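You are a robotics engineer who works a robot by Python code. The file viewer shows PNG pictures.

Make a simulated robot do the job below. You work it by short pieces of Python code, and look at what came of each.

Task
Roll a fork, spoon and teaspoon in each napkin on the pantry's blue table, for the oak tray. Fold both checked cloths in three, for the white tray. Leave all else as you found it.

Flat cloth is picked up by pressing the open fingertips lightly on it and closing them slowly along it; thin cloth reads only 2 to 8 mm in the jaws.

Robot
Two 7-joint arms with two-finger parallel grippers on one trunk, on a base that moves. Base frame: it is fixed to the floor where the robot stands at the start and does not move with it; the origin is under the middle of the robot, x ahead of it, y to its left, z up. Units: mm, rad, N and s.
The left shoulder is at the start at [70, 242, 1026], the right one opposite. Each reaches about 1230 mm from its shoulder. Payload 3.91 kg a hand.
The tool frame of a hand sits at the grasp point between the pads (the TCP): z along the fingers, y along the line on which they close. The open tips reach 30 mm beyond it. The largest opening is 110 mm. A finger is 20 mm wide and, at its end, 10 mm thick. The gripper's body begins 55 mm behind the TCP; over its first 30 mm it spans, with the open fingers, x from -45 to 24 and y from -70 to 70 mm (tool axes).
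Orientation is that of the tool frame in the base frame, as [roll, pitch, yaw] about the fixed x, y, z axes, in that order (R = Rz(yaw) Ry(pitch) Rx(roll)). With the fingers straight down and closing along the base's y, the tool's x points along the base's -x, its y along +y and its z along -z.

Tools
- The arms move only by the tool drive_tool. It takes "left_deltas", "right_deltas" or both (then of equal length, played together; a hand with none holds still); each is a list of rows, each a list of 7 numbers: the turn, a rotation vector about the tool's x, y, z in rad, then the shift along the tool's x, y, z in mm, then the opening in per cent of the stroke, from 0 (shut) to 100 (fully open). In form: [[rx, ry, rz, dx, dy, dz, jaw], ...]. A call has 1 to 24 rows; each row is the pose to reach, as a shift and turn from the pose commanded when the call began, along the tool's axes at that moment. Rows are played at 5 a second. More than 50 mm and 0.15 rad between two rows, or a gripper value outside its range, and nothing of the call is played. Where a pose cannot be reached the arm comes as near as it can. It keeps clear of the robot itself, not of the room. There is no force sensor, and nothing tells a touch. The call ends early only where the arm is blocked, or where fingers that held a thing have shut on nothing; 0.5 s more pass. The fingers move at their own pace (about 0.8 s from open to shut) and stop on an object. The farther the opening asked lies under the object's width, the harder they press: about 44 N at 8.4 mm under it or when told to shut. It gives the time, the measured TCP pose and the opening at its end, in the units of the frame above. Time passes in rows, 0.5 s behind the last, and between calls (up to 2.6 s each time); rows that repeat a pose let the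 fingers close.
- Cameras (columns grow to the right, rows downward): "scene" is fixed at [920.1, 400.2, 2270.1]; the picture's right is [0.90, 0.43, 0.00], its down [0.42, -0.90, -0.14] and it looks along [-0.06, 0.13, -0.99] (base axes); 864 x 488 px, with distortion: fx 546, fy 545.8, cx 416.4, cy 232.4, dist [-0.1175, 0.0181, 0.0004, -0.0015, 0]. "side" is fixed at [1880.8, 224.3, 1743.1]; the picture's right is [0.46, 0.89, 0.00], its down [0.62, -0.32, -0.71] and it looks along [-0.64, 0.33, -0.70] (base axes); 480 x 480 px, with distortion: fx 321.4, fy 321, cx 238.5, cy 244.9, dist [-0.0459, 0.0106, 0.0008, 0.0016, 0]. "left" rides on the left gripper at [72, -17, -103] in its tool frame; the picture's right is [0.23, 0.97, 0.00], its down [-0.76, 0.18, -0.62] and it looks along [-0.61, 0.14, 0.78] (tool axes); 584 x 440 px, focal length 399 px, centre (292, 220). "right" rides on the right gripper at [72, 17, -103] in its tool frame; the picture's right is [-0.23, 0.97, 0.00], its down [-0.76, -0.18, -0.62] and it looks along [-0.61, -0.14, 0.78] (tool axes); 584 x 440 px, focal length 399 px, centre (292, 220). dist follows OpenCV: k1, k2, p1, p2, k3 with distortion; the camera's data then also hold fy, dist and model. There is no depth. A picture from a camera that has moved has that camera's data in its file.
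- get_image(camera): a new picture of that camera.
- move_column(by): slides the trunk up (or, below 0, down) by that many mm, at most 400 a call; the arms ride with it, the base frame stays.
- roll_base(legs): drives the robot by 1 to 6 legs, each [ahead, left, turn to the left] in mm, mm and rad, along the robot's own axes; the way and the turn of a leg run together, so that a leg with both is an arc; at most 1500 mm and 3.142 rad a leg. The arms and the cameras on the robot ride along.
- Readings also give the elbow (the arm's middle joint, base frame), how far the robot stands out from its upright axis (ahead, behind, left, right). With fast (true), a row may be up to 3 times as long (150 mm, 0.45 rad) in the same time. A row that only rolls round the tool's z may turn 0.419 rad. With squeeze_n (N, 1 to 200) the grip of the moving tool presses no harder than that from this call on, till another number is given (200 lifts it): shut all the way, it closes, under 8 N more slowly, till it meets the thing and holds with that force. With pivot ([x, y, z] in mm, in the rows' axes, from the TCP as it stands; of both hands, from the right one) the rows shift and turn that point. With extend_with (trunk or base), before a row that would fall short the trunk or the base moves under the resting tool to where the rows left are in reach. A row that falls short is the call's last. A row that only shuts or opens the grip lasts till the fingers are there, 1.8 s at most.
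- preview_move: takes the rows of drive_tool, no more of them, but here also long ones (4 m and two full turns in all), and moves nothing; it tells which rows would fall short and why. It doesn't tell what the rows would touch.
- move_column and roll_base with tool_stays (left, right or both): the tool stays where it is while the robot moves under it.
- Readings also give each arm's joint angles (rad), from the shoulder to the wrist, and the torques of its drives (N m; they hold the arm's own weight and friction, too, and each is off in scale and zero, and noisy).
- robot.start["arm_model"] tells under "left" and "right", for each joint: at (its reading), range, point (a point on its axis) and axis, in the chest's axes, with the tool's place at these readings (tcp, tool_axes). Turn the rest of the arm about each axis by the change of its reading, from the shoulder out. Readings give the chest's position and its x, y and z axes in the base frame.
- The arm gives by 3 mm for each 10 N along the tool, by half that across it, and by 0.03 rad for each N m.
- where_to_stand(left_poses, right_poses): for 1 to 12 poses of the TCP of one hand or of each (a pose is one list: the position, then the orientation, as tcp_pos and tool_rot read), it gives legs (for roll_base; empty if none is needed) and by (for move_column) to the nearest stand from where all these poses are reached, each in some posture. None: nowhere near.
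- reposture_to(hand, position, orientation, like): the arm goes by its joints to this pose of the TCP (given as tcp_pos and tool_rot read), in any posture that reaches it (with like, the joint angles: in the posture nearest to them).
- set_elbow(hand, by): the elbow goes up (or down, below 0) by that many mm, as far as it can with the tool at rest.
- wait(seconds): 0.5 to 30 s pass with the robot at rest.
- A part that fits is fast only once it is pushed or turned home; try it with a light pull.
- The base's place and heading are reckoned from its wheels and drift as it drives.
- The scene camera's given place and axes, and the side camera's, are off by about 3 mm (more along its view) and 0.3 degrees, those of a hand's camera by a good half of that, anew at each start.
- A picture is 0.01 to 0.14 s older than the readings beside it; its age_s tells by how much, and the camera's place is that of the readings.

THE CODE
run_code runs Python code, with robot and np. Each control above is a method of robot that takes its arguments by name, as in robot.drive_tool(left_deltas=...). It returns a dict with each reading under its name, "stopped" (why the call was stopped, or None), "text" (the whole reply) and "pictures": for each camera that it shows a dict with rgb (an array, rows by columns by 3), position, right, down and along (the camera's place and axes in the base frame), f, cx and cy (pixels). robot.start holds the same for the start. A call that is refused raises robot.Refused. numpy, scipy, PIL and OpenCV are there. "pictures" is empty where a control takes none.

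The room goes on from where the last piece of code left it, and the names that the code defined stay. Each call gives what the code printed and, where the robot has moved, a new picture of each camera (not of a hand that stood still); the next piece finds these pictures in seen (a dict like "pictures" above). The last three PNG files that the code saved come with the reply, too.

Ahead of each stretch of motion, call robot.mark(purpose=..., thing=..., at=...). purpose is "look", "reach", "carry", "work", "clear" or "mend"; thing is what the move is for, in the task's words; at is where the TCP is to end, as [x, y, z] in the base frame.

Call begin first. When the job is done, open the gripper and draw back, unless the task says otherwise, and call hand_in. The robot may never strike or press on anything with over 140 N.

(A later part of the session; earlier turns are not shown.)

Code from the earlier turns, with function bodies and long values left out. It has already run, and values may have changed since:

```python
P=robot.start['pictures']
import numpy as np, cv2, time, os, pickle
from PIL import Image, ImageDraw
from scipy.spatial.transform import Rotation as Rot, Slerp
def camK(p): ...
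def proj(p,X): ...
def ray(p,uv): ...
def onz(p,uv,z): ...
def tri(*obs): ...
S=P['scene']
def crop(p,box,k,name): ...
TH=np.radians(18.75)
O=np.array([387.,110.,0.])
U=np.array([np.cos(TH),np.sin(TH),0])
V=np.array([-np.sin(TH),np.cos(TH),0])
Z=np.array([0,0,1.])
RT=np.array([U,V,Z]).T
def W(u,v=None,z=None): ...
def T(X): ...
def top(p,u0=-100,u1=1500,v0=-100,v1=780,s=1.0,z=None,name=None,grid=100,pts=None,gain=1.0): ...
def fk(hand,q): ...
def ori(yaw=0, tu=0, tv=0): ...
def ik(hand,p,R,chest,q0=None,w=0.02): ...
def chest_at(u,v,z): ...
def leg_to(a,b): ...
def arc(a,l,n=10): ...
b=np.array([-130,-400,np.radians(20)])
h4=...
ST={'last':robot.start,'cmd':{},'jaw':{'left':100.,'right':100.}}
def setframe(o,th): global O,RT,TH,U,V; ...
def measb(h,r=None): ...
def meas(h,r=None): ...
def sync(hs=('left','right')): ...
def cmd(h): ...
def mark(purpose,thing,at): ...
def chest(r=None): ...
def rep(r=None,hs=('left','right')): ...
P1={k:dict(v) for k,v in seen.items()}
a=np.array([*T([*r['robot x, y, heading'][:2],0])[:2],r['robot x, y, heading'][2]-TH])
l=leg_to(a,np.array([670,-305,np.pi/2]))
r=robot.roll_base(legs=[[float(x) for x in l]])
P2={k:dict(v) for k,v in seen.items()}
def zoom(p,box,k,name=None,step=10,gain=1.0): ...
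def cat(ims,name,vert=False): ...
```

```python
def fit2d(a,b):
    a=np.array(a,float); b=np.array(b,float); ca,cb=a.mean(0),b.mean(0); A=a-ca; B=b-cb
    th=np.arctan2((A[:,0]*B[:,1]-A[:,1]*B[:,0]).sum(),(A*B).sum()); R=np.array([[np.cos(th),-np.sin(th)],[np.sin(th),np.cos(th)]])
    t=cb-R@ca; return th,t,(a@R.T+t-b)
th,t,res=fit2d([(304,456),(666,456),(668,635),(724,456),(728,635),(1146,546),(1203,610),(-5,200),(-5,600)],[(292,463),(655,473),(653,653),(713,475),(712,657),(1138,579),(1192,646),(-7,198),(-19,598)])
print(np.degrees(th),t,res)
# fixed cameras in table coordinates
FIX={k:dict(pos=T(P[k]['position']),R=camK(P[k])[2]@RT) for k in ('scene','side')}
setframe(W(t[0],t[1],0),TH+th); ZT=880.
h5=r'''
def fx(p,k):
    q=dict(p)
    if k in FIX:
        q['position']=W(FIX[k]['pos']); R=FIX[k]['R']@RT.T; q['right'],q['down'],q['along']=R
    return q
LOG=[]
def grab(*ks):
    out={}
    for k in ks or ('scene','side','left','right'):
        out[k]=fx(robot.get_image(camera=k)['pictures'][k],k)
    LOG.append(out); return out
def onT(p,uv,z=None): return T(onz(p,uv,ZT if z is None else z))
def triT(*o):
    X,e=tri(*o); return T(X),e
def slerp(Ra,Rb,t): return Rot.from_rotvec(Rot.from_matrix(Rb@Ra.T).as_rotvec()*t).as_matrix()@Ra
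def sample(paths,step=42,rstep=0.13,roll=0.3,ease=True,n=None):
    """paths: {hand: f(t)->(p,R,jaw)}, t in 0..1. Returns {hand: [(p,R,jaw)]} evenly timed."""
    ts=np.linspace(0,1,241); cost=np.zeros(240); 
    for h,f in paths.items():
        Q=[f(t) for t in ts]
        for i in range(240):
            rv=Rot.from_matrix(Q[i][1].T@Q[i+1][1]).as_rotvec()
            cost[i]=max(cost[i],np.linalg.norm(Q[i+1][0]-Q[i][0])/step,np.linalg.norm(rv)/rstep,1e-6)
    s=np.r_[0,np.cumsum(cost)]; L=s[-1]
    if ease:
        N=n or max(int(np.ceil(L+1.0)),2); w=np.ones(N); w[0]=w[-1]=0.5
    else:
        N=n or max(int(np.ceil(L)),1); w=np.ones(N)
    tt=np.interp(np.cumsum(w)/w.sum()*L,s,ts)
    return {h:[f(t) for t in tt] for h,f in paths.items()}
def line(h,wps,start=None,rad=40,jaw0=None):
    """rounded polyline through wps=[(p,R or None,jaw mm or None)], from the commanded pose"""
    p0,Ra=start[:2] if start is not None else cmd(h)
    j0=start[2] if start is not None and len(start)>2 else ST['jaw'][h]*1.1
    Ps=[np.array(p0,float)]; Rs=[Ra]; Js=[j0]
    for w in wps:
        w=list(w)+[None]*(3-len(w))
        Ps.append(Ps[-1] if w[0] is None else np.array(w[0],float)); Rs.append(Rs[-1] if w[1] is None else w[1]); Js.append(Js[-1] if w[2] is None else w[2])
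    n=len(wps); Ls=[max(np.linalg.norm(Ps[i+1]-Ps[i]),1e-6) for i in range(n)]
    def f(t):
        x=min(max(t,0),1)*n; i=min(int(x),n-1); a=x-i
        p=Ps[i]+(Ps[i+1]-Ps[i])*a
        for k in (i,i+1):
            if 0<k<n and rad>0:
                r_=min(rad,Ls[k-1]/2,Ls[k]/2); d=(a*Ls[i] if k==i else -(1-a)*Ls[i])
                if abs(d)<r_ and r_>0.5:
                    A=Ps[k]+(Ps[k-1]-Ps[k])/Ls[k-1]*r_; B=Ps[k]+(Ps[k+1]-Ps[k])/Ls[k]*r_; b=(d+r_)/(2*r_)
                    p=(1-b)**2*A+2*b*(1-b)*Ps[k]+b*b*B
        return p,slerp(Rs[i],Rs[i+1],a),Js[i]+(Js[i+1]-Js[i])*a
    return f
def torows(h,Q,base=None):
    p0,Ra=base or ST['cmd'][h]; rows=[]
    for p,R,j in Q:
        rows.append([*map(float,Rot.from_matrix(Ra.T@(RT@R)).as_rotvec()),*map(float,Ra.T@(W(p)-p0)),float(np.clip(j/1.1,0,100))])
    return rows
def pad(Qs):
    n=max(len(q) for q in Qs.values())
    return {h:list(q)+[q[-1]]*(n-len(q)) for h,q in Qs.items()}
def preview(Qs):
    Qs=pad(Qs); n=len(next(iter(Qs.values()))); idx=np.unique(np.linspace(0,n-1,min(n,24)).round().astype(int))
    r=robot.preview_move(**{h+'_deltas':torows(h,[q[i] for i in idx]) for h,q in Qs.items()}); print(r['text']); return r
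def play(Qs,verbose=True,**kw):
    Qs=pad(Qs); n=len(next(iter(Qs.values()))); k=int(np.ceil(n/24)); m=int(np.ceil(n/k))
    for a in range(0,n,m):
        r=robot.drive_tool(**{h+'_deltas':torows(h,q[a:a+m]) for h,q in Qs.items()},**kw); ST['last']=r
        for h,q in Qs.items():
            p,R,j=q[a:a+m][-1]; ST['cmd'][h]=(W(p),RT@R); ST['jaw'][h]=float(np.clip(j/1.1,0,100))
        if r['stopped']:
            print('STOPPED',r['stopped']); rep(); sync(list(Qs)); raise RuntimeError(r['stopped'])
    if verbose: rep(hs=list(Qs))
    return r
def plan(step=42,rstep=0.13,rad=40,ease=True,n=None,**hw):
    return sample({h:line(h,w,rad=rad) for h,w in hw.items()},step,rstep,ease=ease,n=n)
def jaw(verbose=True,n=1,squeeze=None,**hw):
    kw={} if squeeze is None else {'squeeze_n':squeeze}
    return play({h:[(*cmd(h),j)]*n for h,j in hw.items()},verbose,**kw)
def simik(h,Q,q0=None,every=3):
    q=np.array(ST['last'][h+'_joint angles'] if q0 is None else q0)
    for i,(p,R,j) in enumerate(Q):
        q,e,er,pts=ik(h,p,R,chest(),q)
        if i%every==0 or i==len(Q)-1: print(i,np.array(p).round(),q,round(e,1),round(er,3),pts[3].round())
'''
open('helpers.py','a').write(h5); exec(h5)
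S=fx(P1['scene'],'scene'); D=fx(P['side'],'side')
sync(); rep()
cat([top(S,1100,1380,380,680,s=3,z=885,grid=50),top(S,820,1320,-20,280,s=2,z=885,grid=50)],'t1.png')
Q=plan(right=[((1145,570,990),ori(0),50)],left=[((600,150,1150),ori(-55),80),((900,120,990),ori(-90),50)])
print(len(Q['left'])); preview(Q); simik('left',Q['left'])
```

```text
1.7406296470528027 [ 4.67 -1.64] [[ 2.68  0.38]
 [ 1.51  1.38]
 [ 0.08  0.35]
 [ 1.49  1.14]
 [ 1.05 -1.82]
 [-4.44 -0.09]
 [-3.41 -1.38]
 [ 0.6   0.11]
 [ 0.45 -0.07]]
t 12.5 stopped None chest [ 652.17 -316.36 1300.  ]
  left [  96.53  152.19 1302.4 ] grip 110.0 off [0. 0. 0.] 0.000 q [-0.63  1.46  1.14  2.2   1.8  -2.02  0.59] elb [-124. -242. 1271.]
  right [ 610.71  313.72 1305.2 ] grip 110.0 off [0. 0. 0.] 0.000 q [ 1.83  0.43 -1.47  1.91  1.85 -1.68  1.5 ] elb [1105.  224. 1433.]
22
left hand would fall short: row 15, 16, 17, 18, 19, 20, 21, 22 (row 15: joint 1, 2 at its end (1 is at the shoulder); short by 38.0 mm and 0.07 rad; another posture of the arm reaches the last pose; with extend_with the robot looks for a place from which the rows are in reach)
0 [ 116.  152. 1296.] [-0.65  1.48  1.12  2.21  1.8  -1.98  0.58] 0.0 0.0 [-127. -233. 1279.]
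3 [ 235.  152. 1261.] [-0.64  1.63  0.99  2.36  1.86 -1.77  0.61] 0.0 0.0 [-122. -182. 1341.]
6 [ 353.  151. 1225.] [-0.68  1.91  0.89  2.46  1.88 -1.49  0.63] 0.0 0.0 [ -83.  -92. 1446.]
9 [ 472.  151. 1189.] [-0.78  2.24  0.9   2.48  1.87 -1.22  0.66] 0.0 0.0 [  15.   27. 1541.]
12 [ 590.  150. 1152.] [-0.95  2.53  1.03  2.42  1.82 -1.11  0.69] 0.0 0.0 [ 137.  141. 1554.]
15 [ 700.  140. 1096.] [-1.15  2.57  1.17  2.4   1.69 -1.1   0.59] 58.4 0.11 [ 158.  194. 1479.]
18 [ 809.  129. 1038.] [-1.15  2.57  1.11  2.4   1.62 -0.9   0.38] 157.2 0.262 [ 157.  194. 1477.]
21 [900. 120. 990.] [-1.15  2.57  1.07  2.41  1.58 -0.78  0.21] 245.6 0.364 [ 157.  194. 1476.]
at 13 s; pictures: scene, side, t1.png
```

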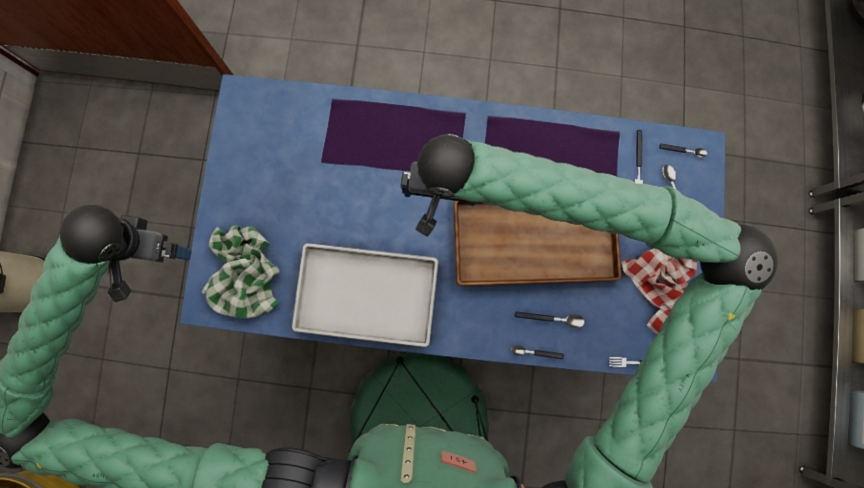

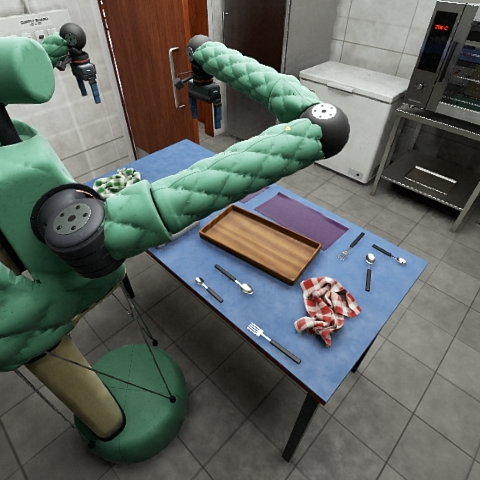

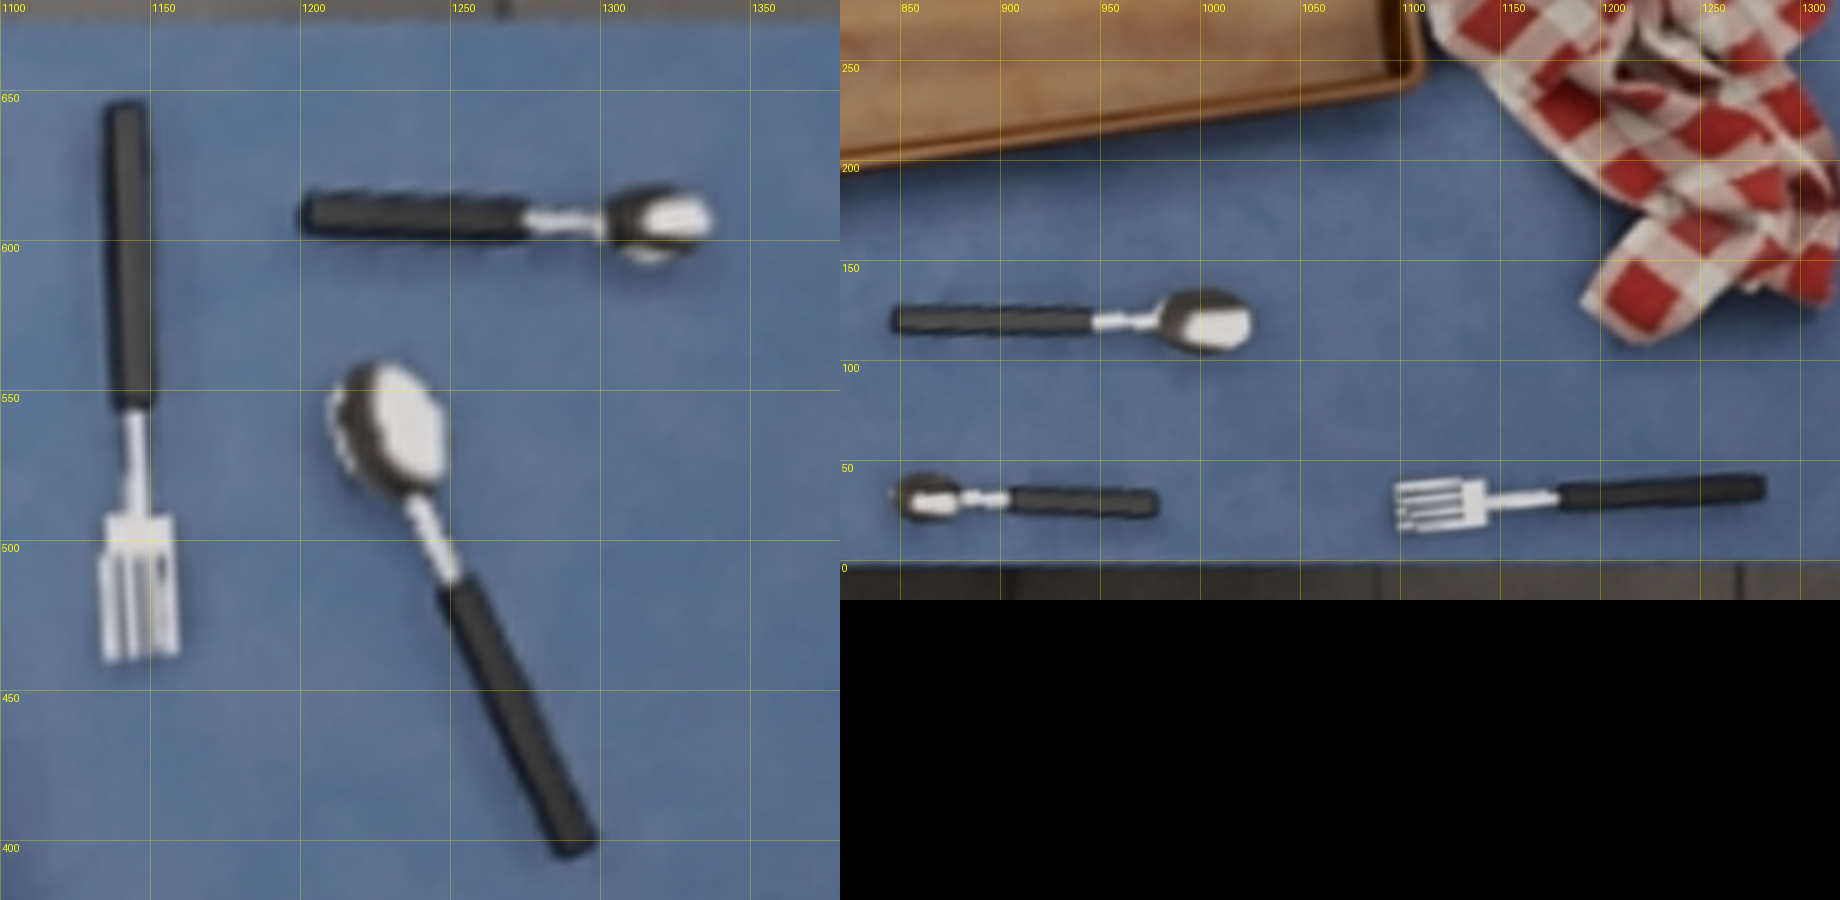

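```python
mark('reach','fork',(1144,575,990))
play(plan(right=[((1144,575,990),ori(2),50)]))
qL,e,er,pts=ik('left',(915,120,1020),ori(-90),chest(),[1.45,0.1,-1.75,2.0,1.3,-1.55,0.4]); print(qL,e,pts[3])
q0=np.array(ST['last']['left_joint angles']); cp,cR=chest()
for t in np.linspace(0,1,9):
    a,b,pts=fk('left',q0+(qL-q0)*t); print((cR@a+cp).round(),(cR@pts[3]+cp).round(),(cR@b)[:,2])
```

```text
t 17.4 stopped None chest [ 656.24 -315.74 1298.4 ]
  right [1145.04  574.9   990.2 ] grip 48.9 off [ 1.04 -0.1   0.2 ] 0.006 q [ 1.47  0.89 -1.63  1.31  1.55 -1.41  0.37] elb [1307.   98. 1261.]
[ 1.46  0.04 -1.66  2.    1.43 -1.53  0.42] 0.0014797465811893116 [ 444.66  289.5  1235.6 ]
[ 101.  146. 1309.] [-122. -240. 1270.] [-0.  0. -1.]
[  90.  154. 1215.] [-108. -259. 1171.] [ 0.19 -0.01 -0.98]
[ 141.  189. 1123.] [ -71. -229. 1070.] [ 0.38 -0.02 -0.92]
[ 256.  242. 1062.] [ -15. -154.  988.] [ 0.53 -0.07 -0.84]
[ 418.  285. 1046.] [ 61. -46. 947.] [ 0.6  -0.16 -0.78]
[ 597.  289. 1065.] [149.  72. 956.] [ 0.57 -0.25 -0.78]
[ 759.  243. 1086.] [ 247.  179. 1015.] [ 0.45 -0.29 -0.85]
[ 871.  170. 1074.] [ 347.  256. 1113.] [ 0.24 -0.21 -0.95]
[ 915.  120. 1020.] [ 445.  290. 1236.] [-0. -0. -1.]
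at 17 s; pictures: scene, right, side
```

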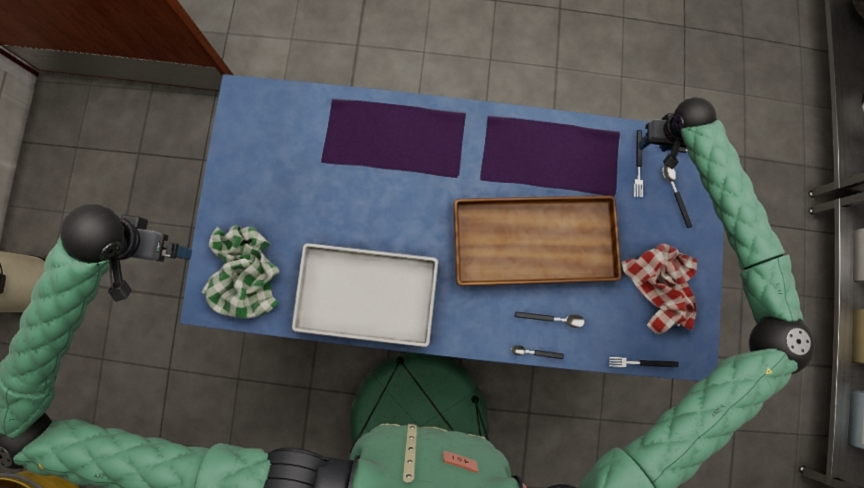

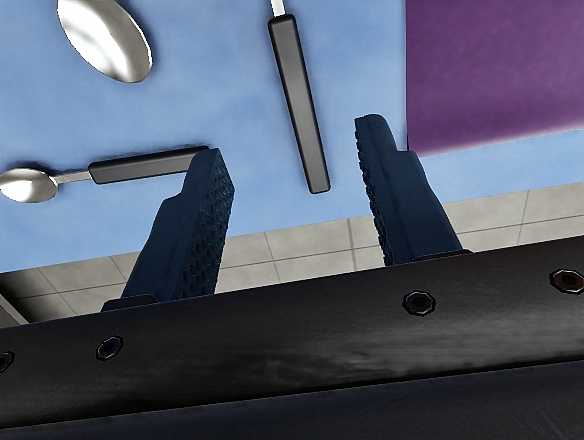

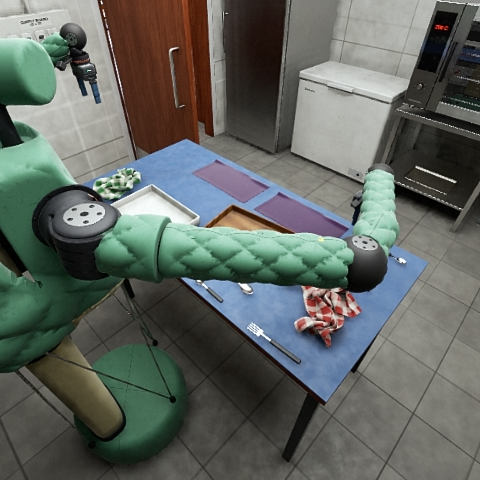

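```python
P3={k:fx(v,k) for k,v in seen.items()}
q0=np.array(ST['last']['left_joint angles']); cp,cR=chest()
for tgt,yw in (((300,170,1200),-20),((400,200,1150),-30)):
    qL,e,er,pts=ik('left',tgt,ori(yw),chest(),[1.7,1.2,-1.6,2.2,1.6,-1.6,0.6]); print(qL,e,pts[3])
    for t in np.linspace(0,1,7):
        a,b,pts=fk('left',q0+(qL-q0)*t); print((cR@a+cp).round(),(cR@pts[3]+cp).round(),(cR@b)[:,2])
cat([zoom(P3['right'],(0,0,440,240),3,None,20),zoom(P2['right'],(0,170,80,290),6,None,10)],'t1.png')
cat([top(P3['right'],1050,1380,480,700,s=2.6,z=885,grid=50),top(S,1050,1380,480,700,s=2.6,z=885,grid=50)],'t2.png')
```

```text
[ 1.77  1.41 -1.56  2.41  1.75 -1.69  0.68] 0.0074129558184746385 [-106.01 -115.82 1326.32]
[ 101.  146. 1309.] [-122. -240. 1270.] [-0.  0. -1.]
[ 137.  160. 1279.] [-120. -218. 1254.] [ 0.04  0.01 -1.  ]
[ 178.  173. 1255.] [-118. -191. 1248.] [ 0.06  0.01 -1.  ]
[ 220.  181. 1237.] [-114. -163. 1252.] [ 0.07  0.01 -1.  ]
[ 258.  184. 1224.] [-111. -137. 1268.] [ 0.06  0.01 -1.  ]
[ 285.  180. 1212.] [-108. -121. 1294.] [ 0.04  0.   -1.  ]
[ 300.  170. 1200.] [-106. -116. 1326.] [-0. -0. -1.]
[ 1.7   1.17 -1.61  2.39  1.66 -1.58  0.72] 0.005801901245963828 [ -60.24    3.34 1330.28]
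[ 101.  146. 1309.] [-122. -240. 1270.] [-0.  0. -1.]
[ 134.  162. 1259.] [-118. -224. 1233.] [ 0.07  0.01 -1.  ]
[ 188.  183. 1219.] [-111. -186. 1204.] [ 0.14  0.01 -0.99]
[ 257.  203. 1192.] [-100. -133. 1195.] [ 0.18  0.   -0.98]
[ 327.  212. 1175.] [ -87.  -74. 1213.] [ 0.17 -0.01 -0.99]
[ 379.  209. 1162.] [ -73.  -24. 1260.] [ 0.11 -0.01 -0.99]
[ 400.  200. 1150.] [ -60.    3. 1330.] [-0. -0. -1.]
at 17 s; pictures: t1.png, t2.png
```

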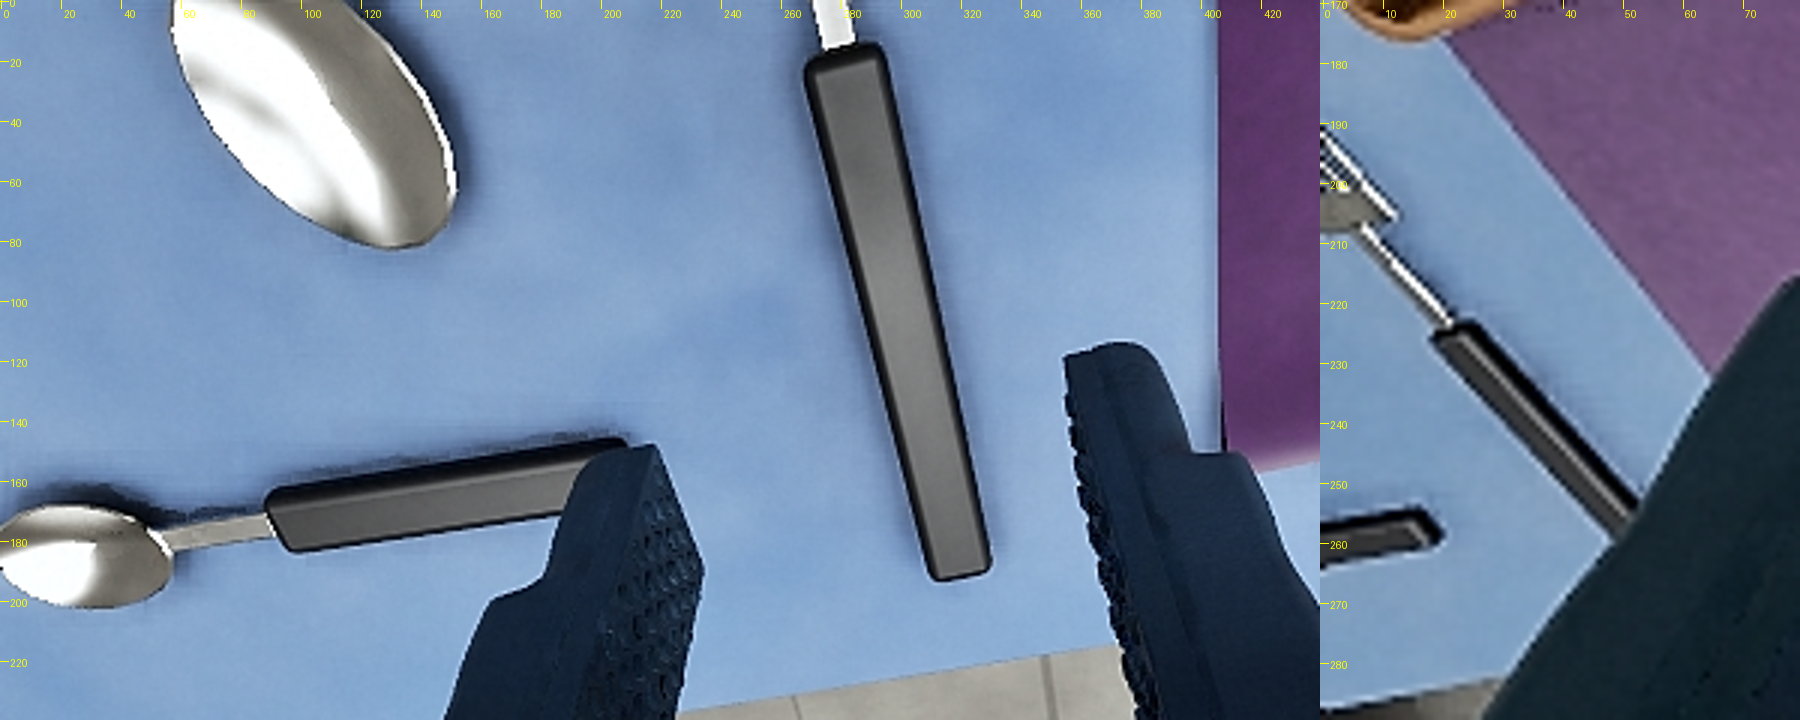

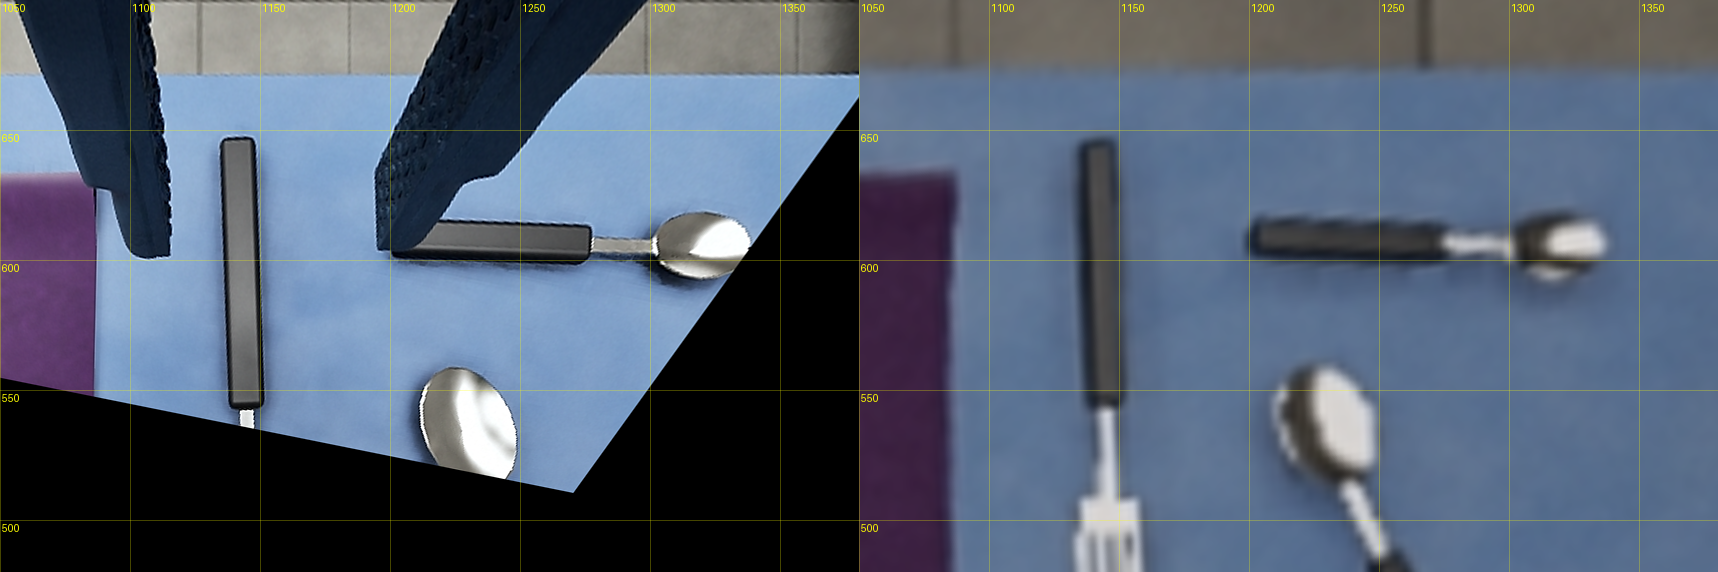

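```python
print('neck',triT((P3['right'],(278.7,15.5)),(P2['right'],(20.6,223.5))))
for z in (872,876,880,884):
    print(z,'napkin edge',onT(P3['right'],(405.5,20),z),onT(P3['right'],(406,100),z),onT(P2['right'],(64,232),z),onT(P2['right'],(52,217),z))
    print('   far edge',onT(P3['right'],(300,226),z),onT(P2['right'],(20,283.5),z),onT(P2['right'],(300,230.7),z))
print('nap1 corner',triT((P2['right'],(562.3,40.3)),(fx(S,'scene'),(321.3,161.9))))
zoom(P3['right'],(220,130,584,260),5,'t1.png',10)
```

```text
neck (array([1145.37,  541.93,  884.72]), [0.8, 0.8])
872 napkin edge [1083.16  559.9   872.  ] [1083.81  602.6   872.  ] [1097.21  583.97  872.  ] [1097.19  549.22  872.  ]
   far edge [1160.69  682.54  872.  ] [1260.82  680.07  872.  ] [692.44 683.46 872.  ]
876 napkin edge [1084.04  558.86  876.  ] [1084.67  600.79  876.  ] [1093.45  581.42  876.  ] [1093.43  546.93  876.  ]
   far edge [1160.16  679.28  876.  ] [1255.84  676.81  876.  ] [691.7  680.17 876.  ]
880 napkin edge [1084.91  557.82  880.  ] [1085.53  598.98  880.  ] [1089.69  578.88  880.  ] [1089.67  544.65  880.  ]
   far edge [1159.64  676.03  880.  ] [1250.87  673.55  880.  ] [690.96 676.88 880.  ]
884 napkin edge [1085.78  556.78  884.  ] [1086.39  597.17  884.  ] [1085.94  576.33  884.  ] [1085.91  542.36  884.  ]
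   far edge [1159.11  672.77  884.  ] [1245.89  670.28  884.  ] [690.21 673.59 884.  ]
nap1 corner (array([307.03, 453.16, 889.65]), [1.1, 1.1])
at 17 s; pictures: t1.png
```

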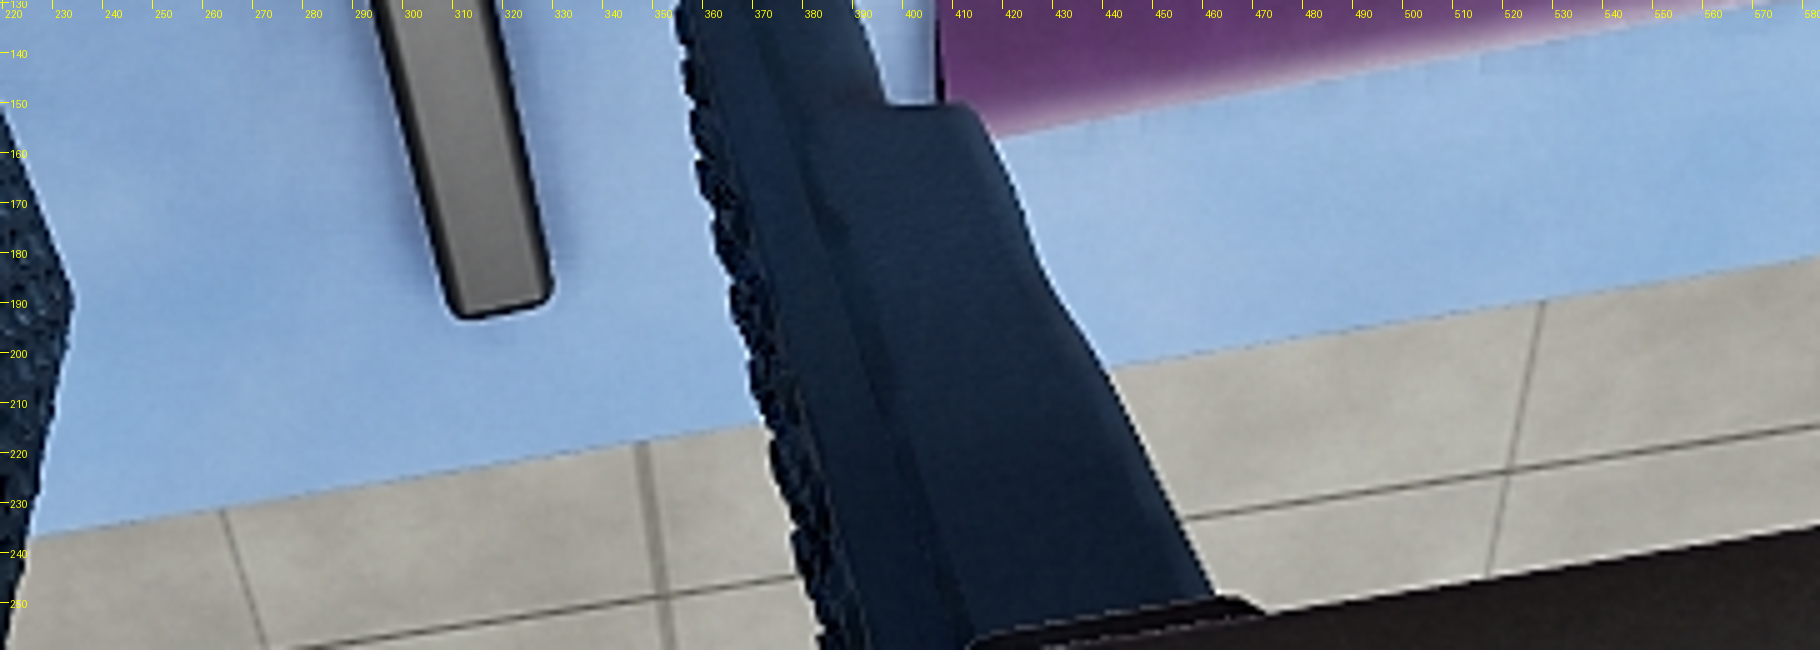

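```python
mark('reach','fork',(1143.5,565,911))
t0=np.array(ST['last']['right_joint torques'])
r=play(plan(right=[((1143.5,565,935),ori(2),36),((1143.5,565,911),ori(2),34)],step=30))
print(t0,r['right_joint torques'])
r=jaw(right=0,squeeze=25); print(r['right_joint torques'])
```

```text
t 18.7 stopped None chest [ 656.24 -315.74 1299.4 ]
  right [1144.62  564.92  910.6 ] grip 35.1 off [ 1.12 -0.08 -0.4 ] 0.004 q [ 1.39  0.88 -1.66  1.29  1.52 -1.32  0.37] elb [1303.   97. 1231.]
[46.58  2.68 19.78  2.83  0.07 -0.31 -0.28] [46.53, 5.09, 19.18, 3.22, -0.1, -0.21, -0.24]
t 20.2 stopped None chest [ 656.28 -315.65 1299.3 ]
  right [1144.09  565.22  910.6 ] grip 13.0 off [ 0.59  0.22 -0.4 ] 0.003 q [ 1.39  0.88 -1.66  1.29  1.52 -1.32  0.37] elb [1302.   99. 1231.]
[46.73, 5.13, 18.75, 2.89, -0.06, -0.18, -0.23]
at 20 s; pictures: scene, right, side
```

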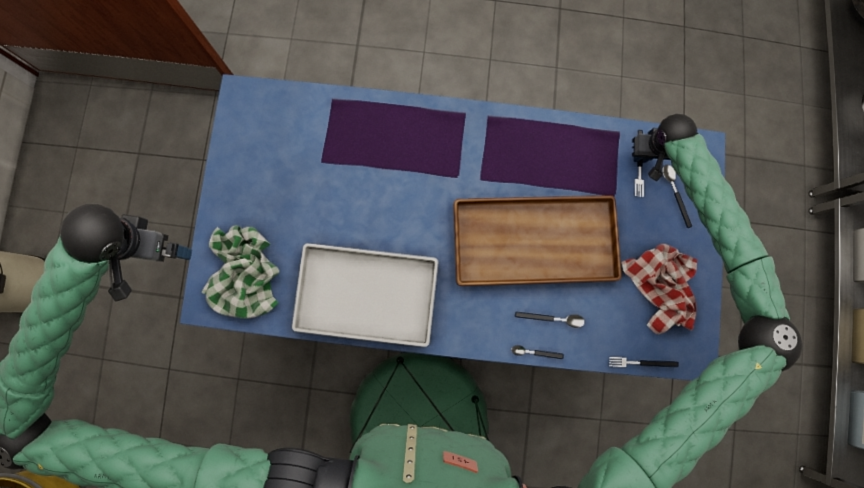

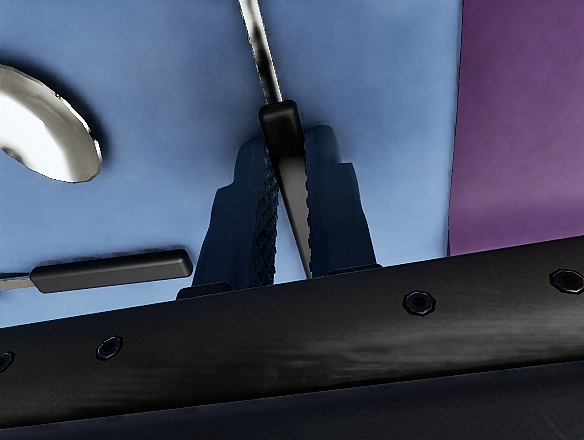

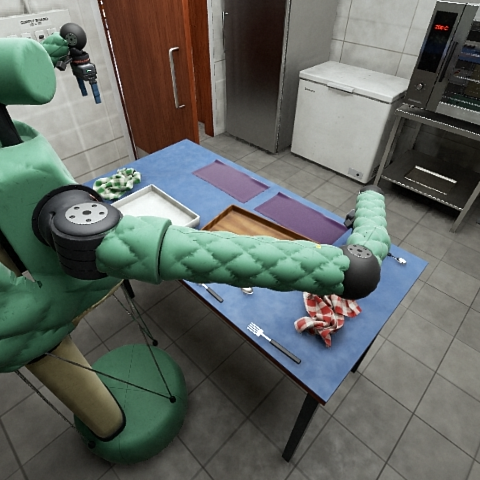

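```python
P4={k:fx(v,k) for k,v in seen.items()}
for z in (878,880,882,884,886):
    print(z,'edge',onT(P4['right'],(459.5,60),z),onT(P4['right'],(455,150),z),onT(P3['right'],(405.5,20),z),onT(P3['right'],(406,100),z))
mark('carry','fork',(590,558,915))
play(plan(right=[((1143.5,565,965),None),((590,558,965),ori(0)),((590,558,916),None)],rad=35))
```

```text
878 edge [1083.89  543.8   878.  ] [1083.6   577.88  878.  ] [1084.47  558.34  878.  ] [1085.1   599.89  878.  ]
880 edge [1084.57  543.06  880.  ] [1084.28  576.63  880.  ] [1084.91  557.82  880.  ] [1085.53  598.98  880.  ]
882 edge [1085.25  542.32  882.  ] [1084.96  575.39  882.  ] [1085.35  557.3   882.  ] [1085.96  598.07  882.  ]
884 edge [1085.92  541.57  884.  ] [1085.64  574.15  884.  ] [1085.78  556.78  884.  ] [1086.39  597.17  884.  ]
886 edge [1086.6   540.83  886.  ] [1086.32  572.91  886.  ] [1086.22  556.26  886.  ] [1086.82  596.26  886.  ]
t 24.2 stopped None chest [ 652.04 -314.71 1299.7 ]
  right [590.54 556.86 916.6 ] grip 13.0 off [ 0.54 -1.14  0.6 ] 0.006 q [ 1.41  0.23 -1.68  1.26  1.46 -1.38  1.03] elb [ 997.  266. 1211.]
at 24 s; pictures: scene, right, side
```

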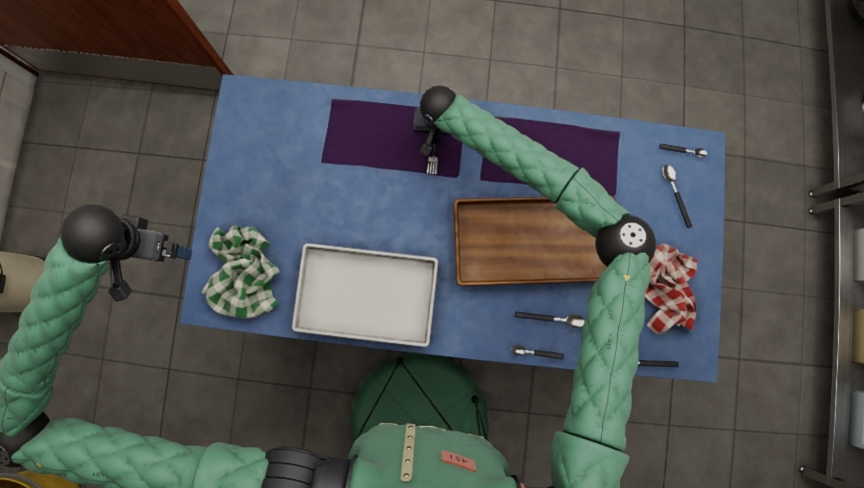

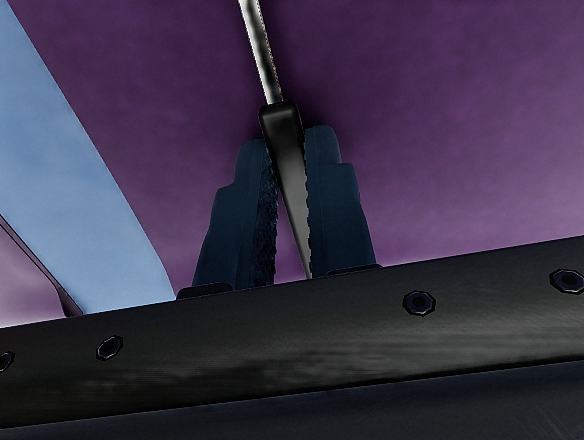

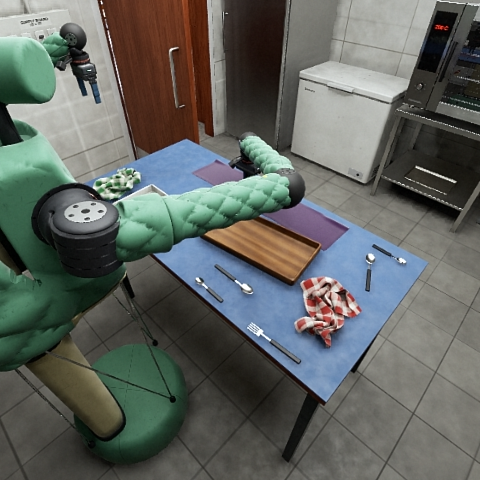

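```python
mark('clear','fork',(590,558,970))
jaw(right=27,verbose=False)
mark('reach','fork',(1205,33,985))
Q=plan(right=[((590,558,985),None,34),((1205,33,1010),ori(92),45),((1205,33,985),None,45)],rad=40)
play(Q)
mark('reach','spoon',(925,120,985))
qL,e,er,pts=ik('left',(400,200,1150),ori(-30),chest(),[1.7,1.2,-1.6,2.2,1.6,-1.6,0.6])
r=robot.reposture_to(hand='left',position=[float(x) for x in W(400,200,1150)],orientation=[float(x) for x in Rot.from_matrix(RT@ori(-30)).as_euler('xyz')],like=[float(x) for x in qL]); ST['last']=r
ST['cmd']['left']=(W(400,200,1150),RT@ori(-30)); rep()
play(plan(left=[((922,120,985),ori(-91),45)]))
```

```text
t 30.0 stopped None chest [ 657.39 -320.66 1300.9 ]
  right [1207.32   32.8   984.4 ] grip 43.7 off [ 2.32 -0.2  -0.6 ] 0.003 q [ 1.49  1.89 -1.83  2.42  1.33 -1.33 -1.07] elb [1423. -405. 1303.]
t 39.6 stopped None chest [ 659.02 -319.45 1301.7 ]
  left [ 400.23  200.43 1149.4 ] grip 110.0 off [ 0.23  0.43 -0.6 ] 0.004 q [ 1.63  1.18 -1.54  2.4   1.65 -1.61  0.72] elb [ -63.    1. 1319.]
  right [1208.11   32.93  984.  ] grip 43.7 off [ 3.11 -0.07 -1.  ] 0.004 q [ 1.49  1.89 -1.83  2.42  1.33 -1.33 -1.07] elb [1423. -406. 1304.]
t 44.0 stopped None chest [ 664.65 -317.82 1300.2 ]
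  left [921.4  120.43 985.1 ] grip 43.9 off [-0.6   0.43  0.1 ] 0.005 q [ 1.45  0.03 -1.72  1.99  1.39 -1.49  0.41] elb [ 449.  286. 1229.]
at 44 s; pictures: scene, right, left, side
```

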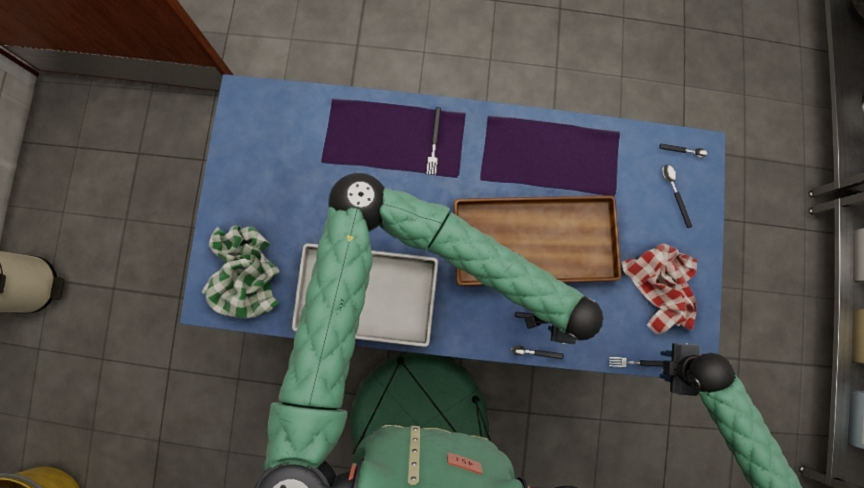

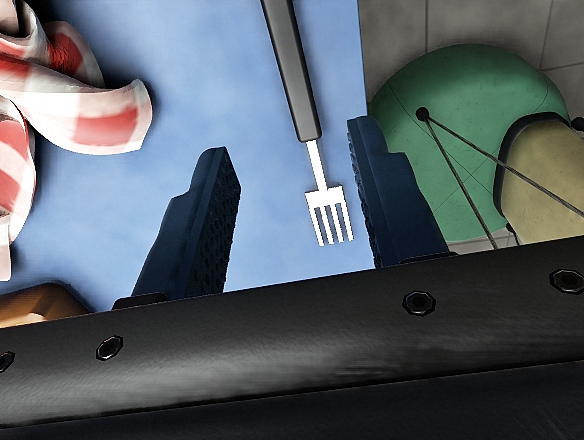

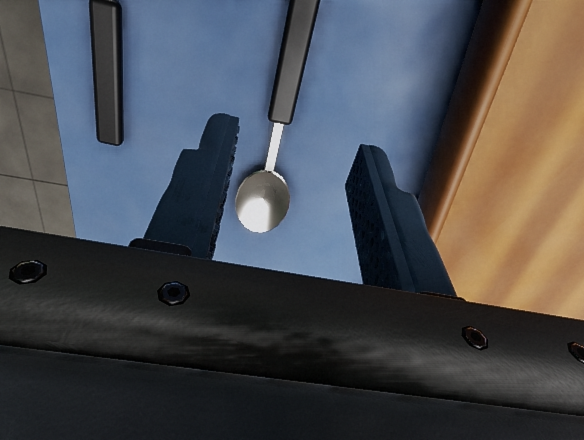

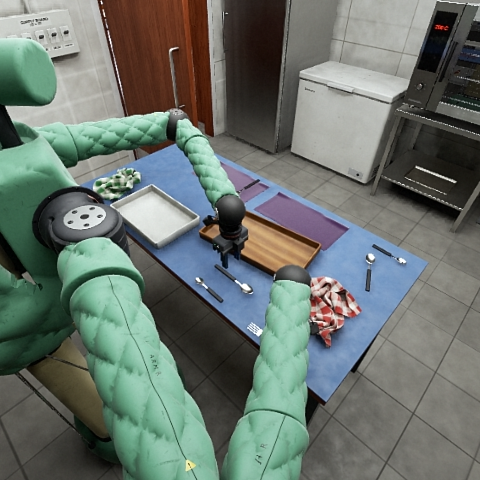

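```python
h6=r'''
ST.setdefault('smp',{'left':[],'right':[]})
def refit(*hs):
    for h in hs:
        pc,Rc=ST['cmd'][h]; pm,Rm=measb(h); Sm=ST['smp'][h]; Sm.append([pc.copy(),Rc.copy(),pm,Rm]); del Sm[:-12]
        A=[];b=[]
        for i,(p,R,q,Q) in enumerate(Sm):
            wgt=0.85**(len(Sm)-1-i); d=p-pc; Kx=np.array([[0,d[2],-d[1]],[-d[2],0,d[0]],[d[1],-d[0],0]])
            A.append(np.c_[Kx,np.eye(3)]/0.6*wgt); b.append((q-p)/0.6*wgt)
            A.append(np.c_[np.eye(3),np.zeros((3,3))]/0.004*wgt); b.append(Rot.from_matrix(Q@R.T).as_rotvec()/0.004*wgt)
        x=np.linalg.lstsq(np.vstack(A),np.concatenate(b),rcond=None)[0]; E=Rot.from_rotvec(x[:3]).as_matrix()
        for s in Sm: s[0]=E@(s[0]-pc)+pc+x[3:]; s[1]=E@s[1]
        ST['cmd'][h]=(pc+x[3:],E@Rc)
def sn(): return {k:fx(v,k) for k,v in seen.items()}
'''
open('helpers.py','a').write(h6); exec(h6)
refit('left','right'); rep()
P5=sn()
cat([top(P5['left'],840,1060,0,180,s=4,z=886,grid=20),top(P5['right'],1080,1300,-20,160,s=4,z=886,grid=20)],'t1.png')
top(P5['scene'],500,800,430,670,s=4,z=889,grid=20,name='t2.png',gain=1.5)
```

```text
t 44.0 stopped None chest [ 664.65 -317.82 1300.2 ]
  left [921.4  120.43 985.1 ] grip 43.9 off [0. 0. 0.] 0.000 q [ 1.45  0.03 -1.72  1.99  1.39 -1.49  0.41] elb [ 449.  286. 1229.]
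  right [1208.21   32.9   984.  ] grip 43.7 off [0. 0. 0.] 0.000 q [ 1.49  1.89 -1.82  2.43  1.33 -1.33 -1.06] elb [1424. -406. 1303.]
at 44 s; pictures: t1.png, t2.png
```

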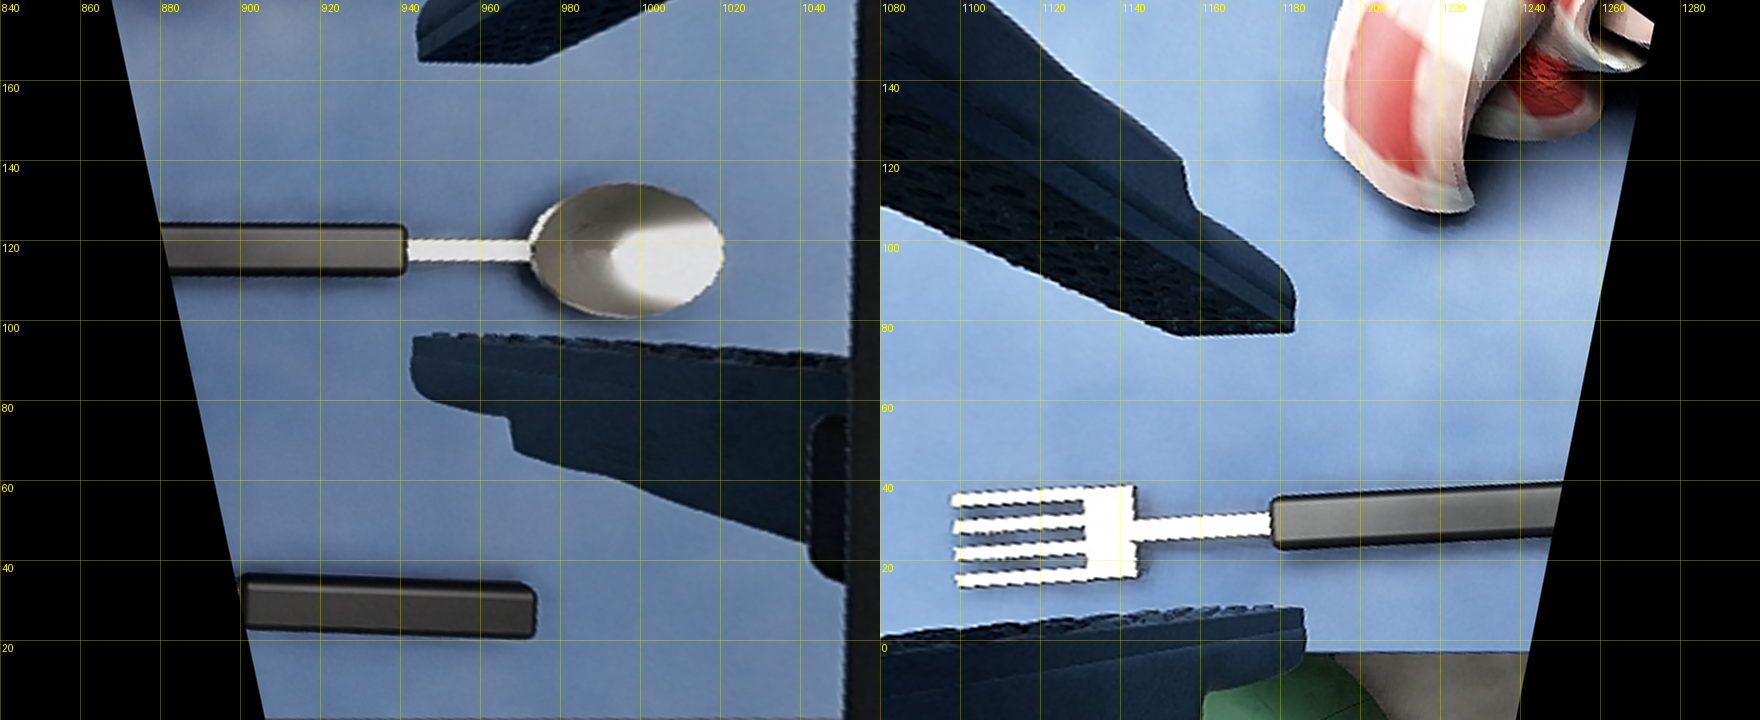

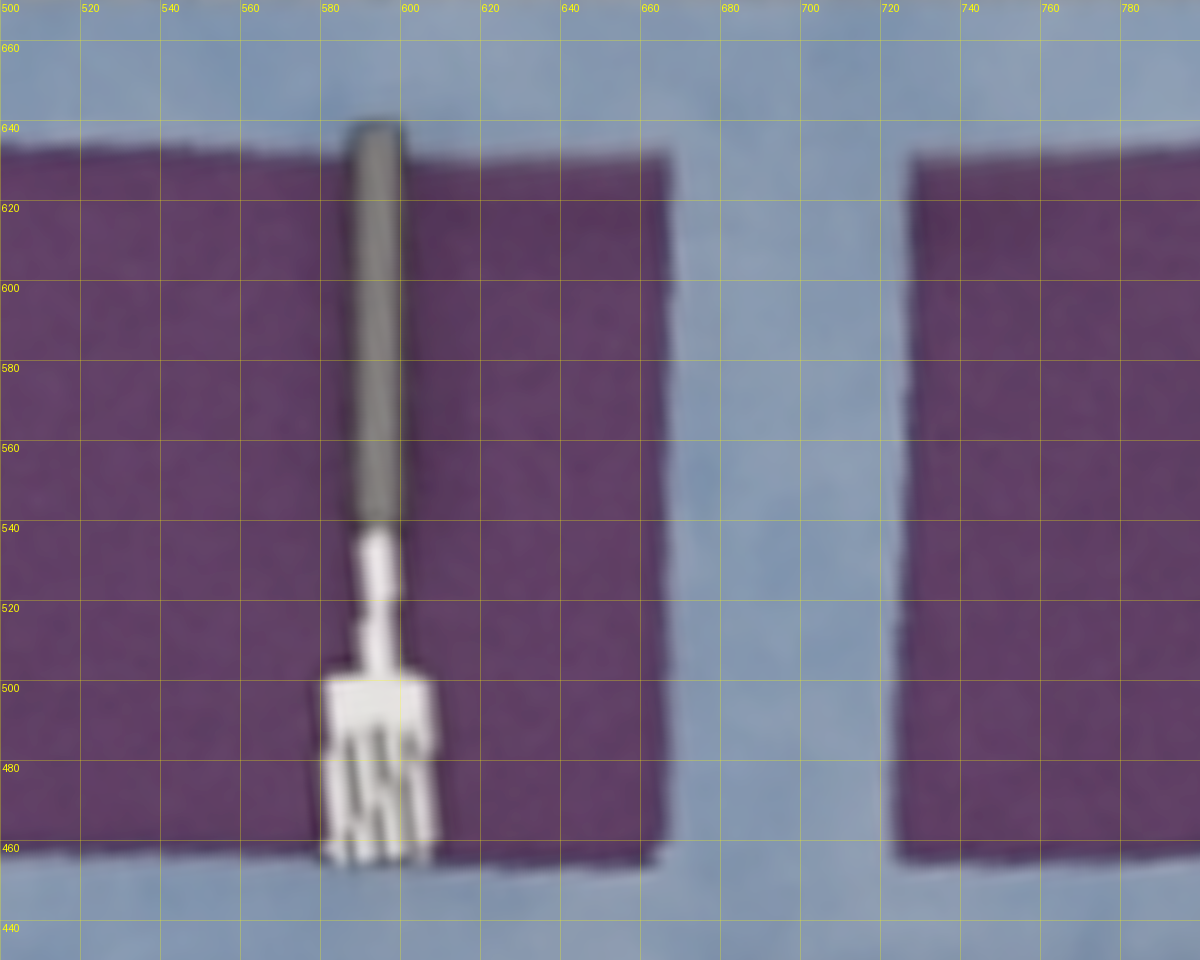

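```python
mark('reach','spoon',(921,117.5,911))
play(plan(left=[((921,117.5,935),ori(-90.2),35),((921,117.5,911),None,33)],right=[((1200,30.5,935),ori(92.8),35),((1200,30.5,911),None,33)],step=30))
r=jaw(left=0,right=0,squeeze=25)
if r['left_grip_width']>9 and r['right_grip_width']>9:
    mark('carry','spoon',(573.5,554,926))
    Q=plan(left=[((921,117.5,990),None),((573.5,554,985),ori(-180)),((573.5,554,940),None)],right=[((1200,30.5,1000),None),((797,533,985),ori(0)),((797,533,916),None)],rad=35)
    preview(Q); play(Q)
```

```text
t 46.0 stopped None chest [ 664.72 -317.63 1299.3 ]
  left [922.02 117.21 911.  ] grip 34.1 off [ 1.02 -0.29  0.  ] 0.008 q [ 1.38  0.02 -1.8   1.95  1.29 -1.42  0.42] elb [ 450.  279. 1187.]
  right [1198.57   31.38  911.4 ] grip 33.5 off [-1.43  0.88  0.4 ] 0.006 q [ 1.41  1.81 -1.93  2.4   1.19 -1.2  -0.99] elb [1433. -368. 1303.]
t 47.6 stopped None chest [ 664.52 -317.88 1299.4 ]
  left [922.71 117.06 910.8 ] grip 13.0 off [ 1.71 -0.44 -0.2 ] 0.007 q [ 1.38  0.02 -1.8   1.95  1.29 -1.42  0.42] elb [ 451.  279. 1186.]
  right [1199.24   30.91  912.  ] grip 13.0 off [-0.76  0.41  1.  ] 0.004 q [ 1.41  1.81 -1.93  2.39  1.2  -1.2  -1.  ] elb [1433. -369. 1303.]
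every row is in reach
t 52.7 stopped None chest [ 658.   -309.89 1298.  ]
  left [574.16 553.59 937.6 ] grip 13.0 off [ 0.66 -0.41 -2.4 ] 0.004 q [ 1.5   0.52 -1.76  1.47  1.52 -1.33 -2.16] elb [ 190.  241. 1256.]
  right [795.06 532.21 915.1 ] grip 13.0 off [-1.94 -0.79 -0.9 ] 0.005 q [ 1.44  0.56 -1.72  1.51  1.46 -1.34  0.95] elb [1168.  206. 1230.]
at 53 s; pictures: scene, right, left, side
```

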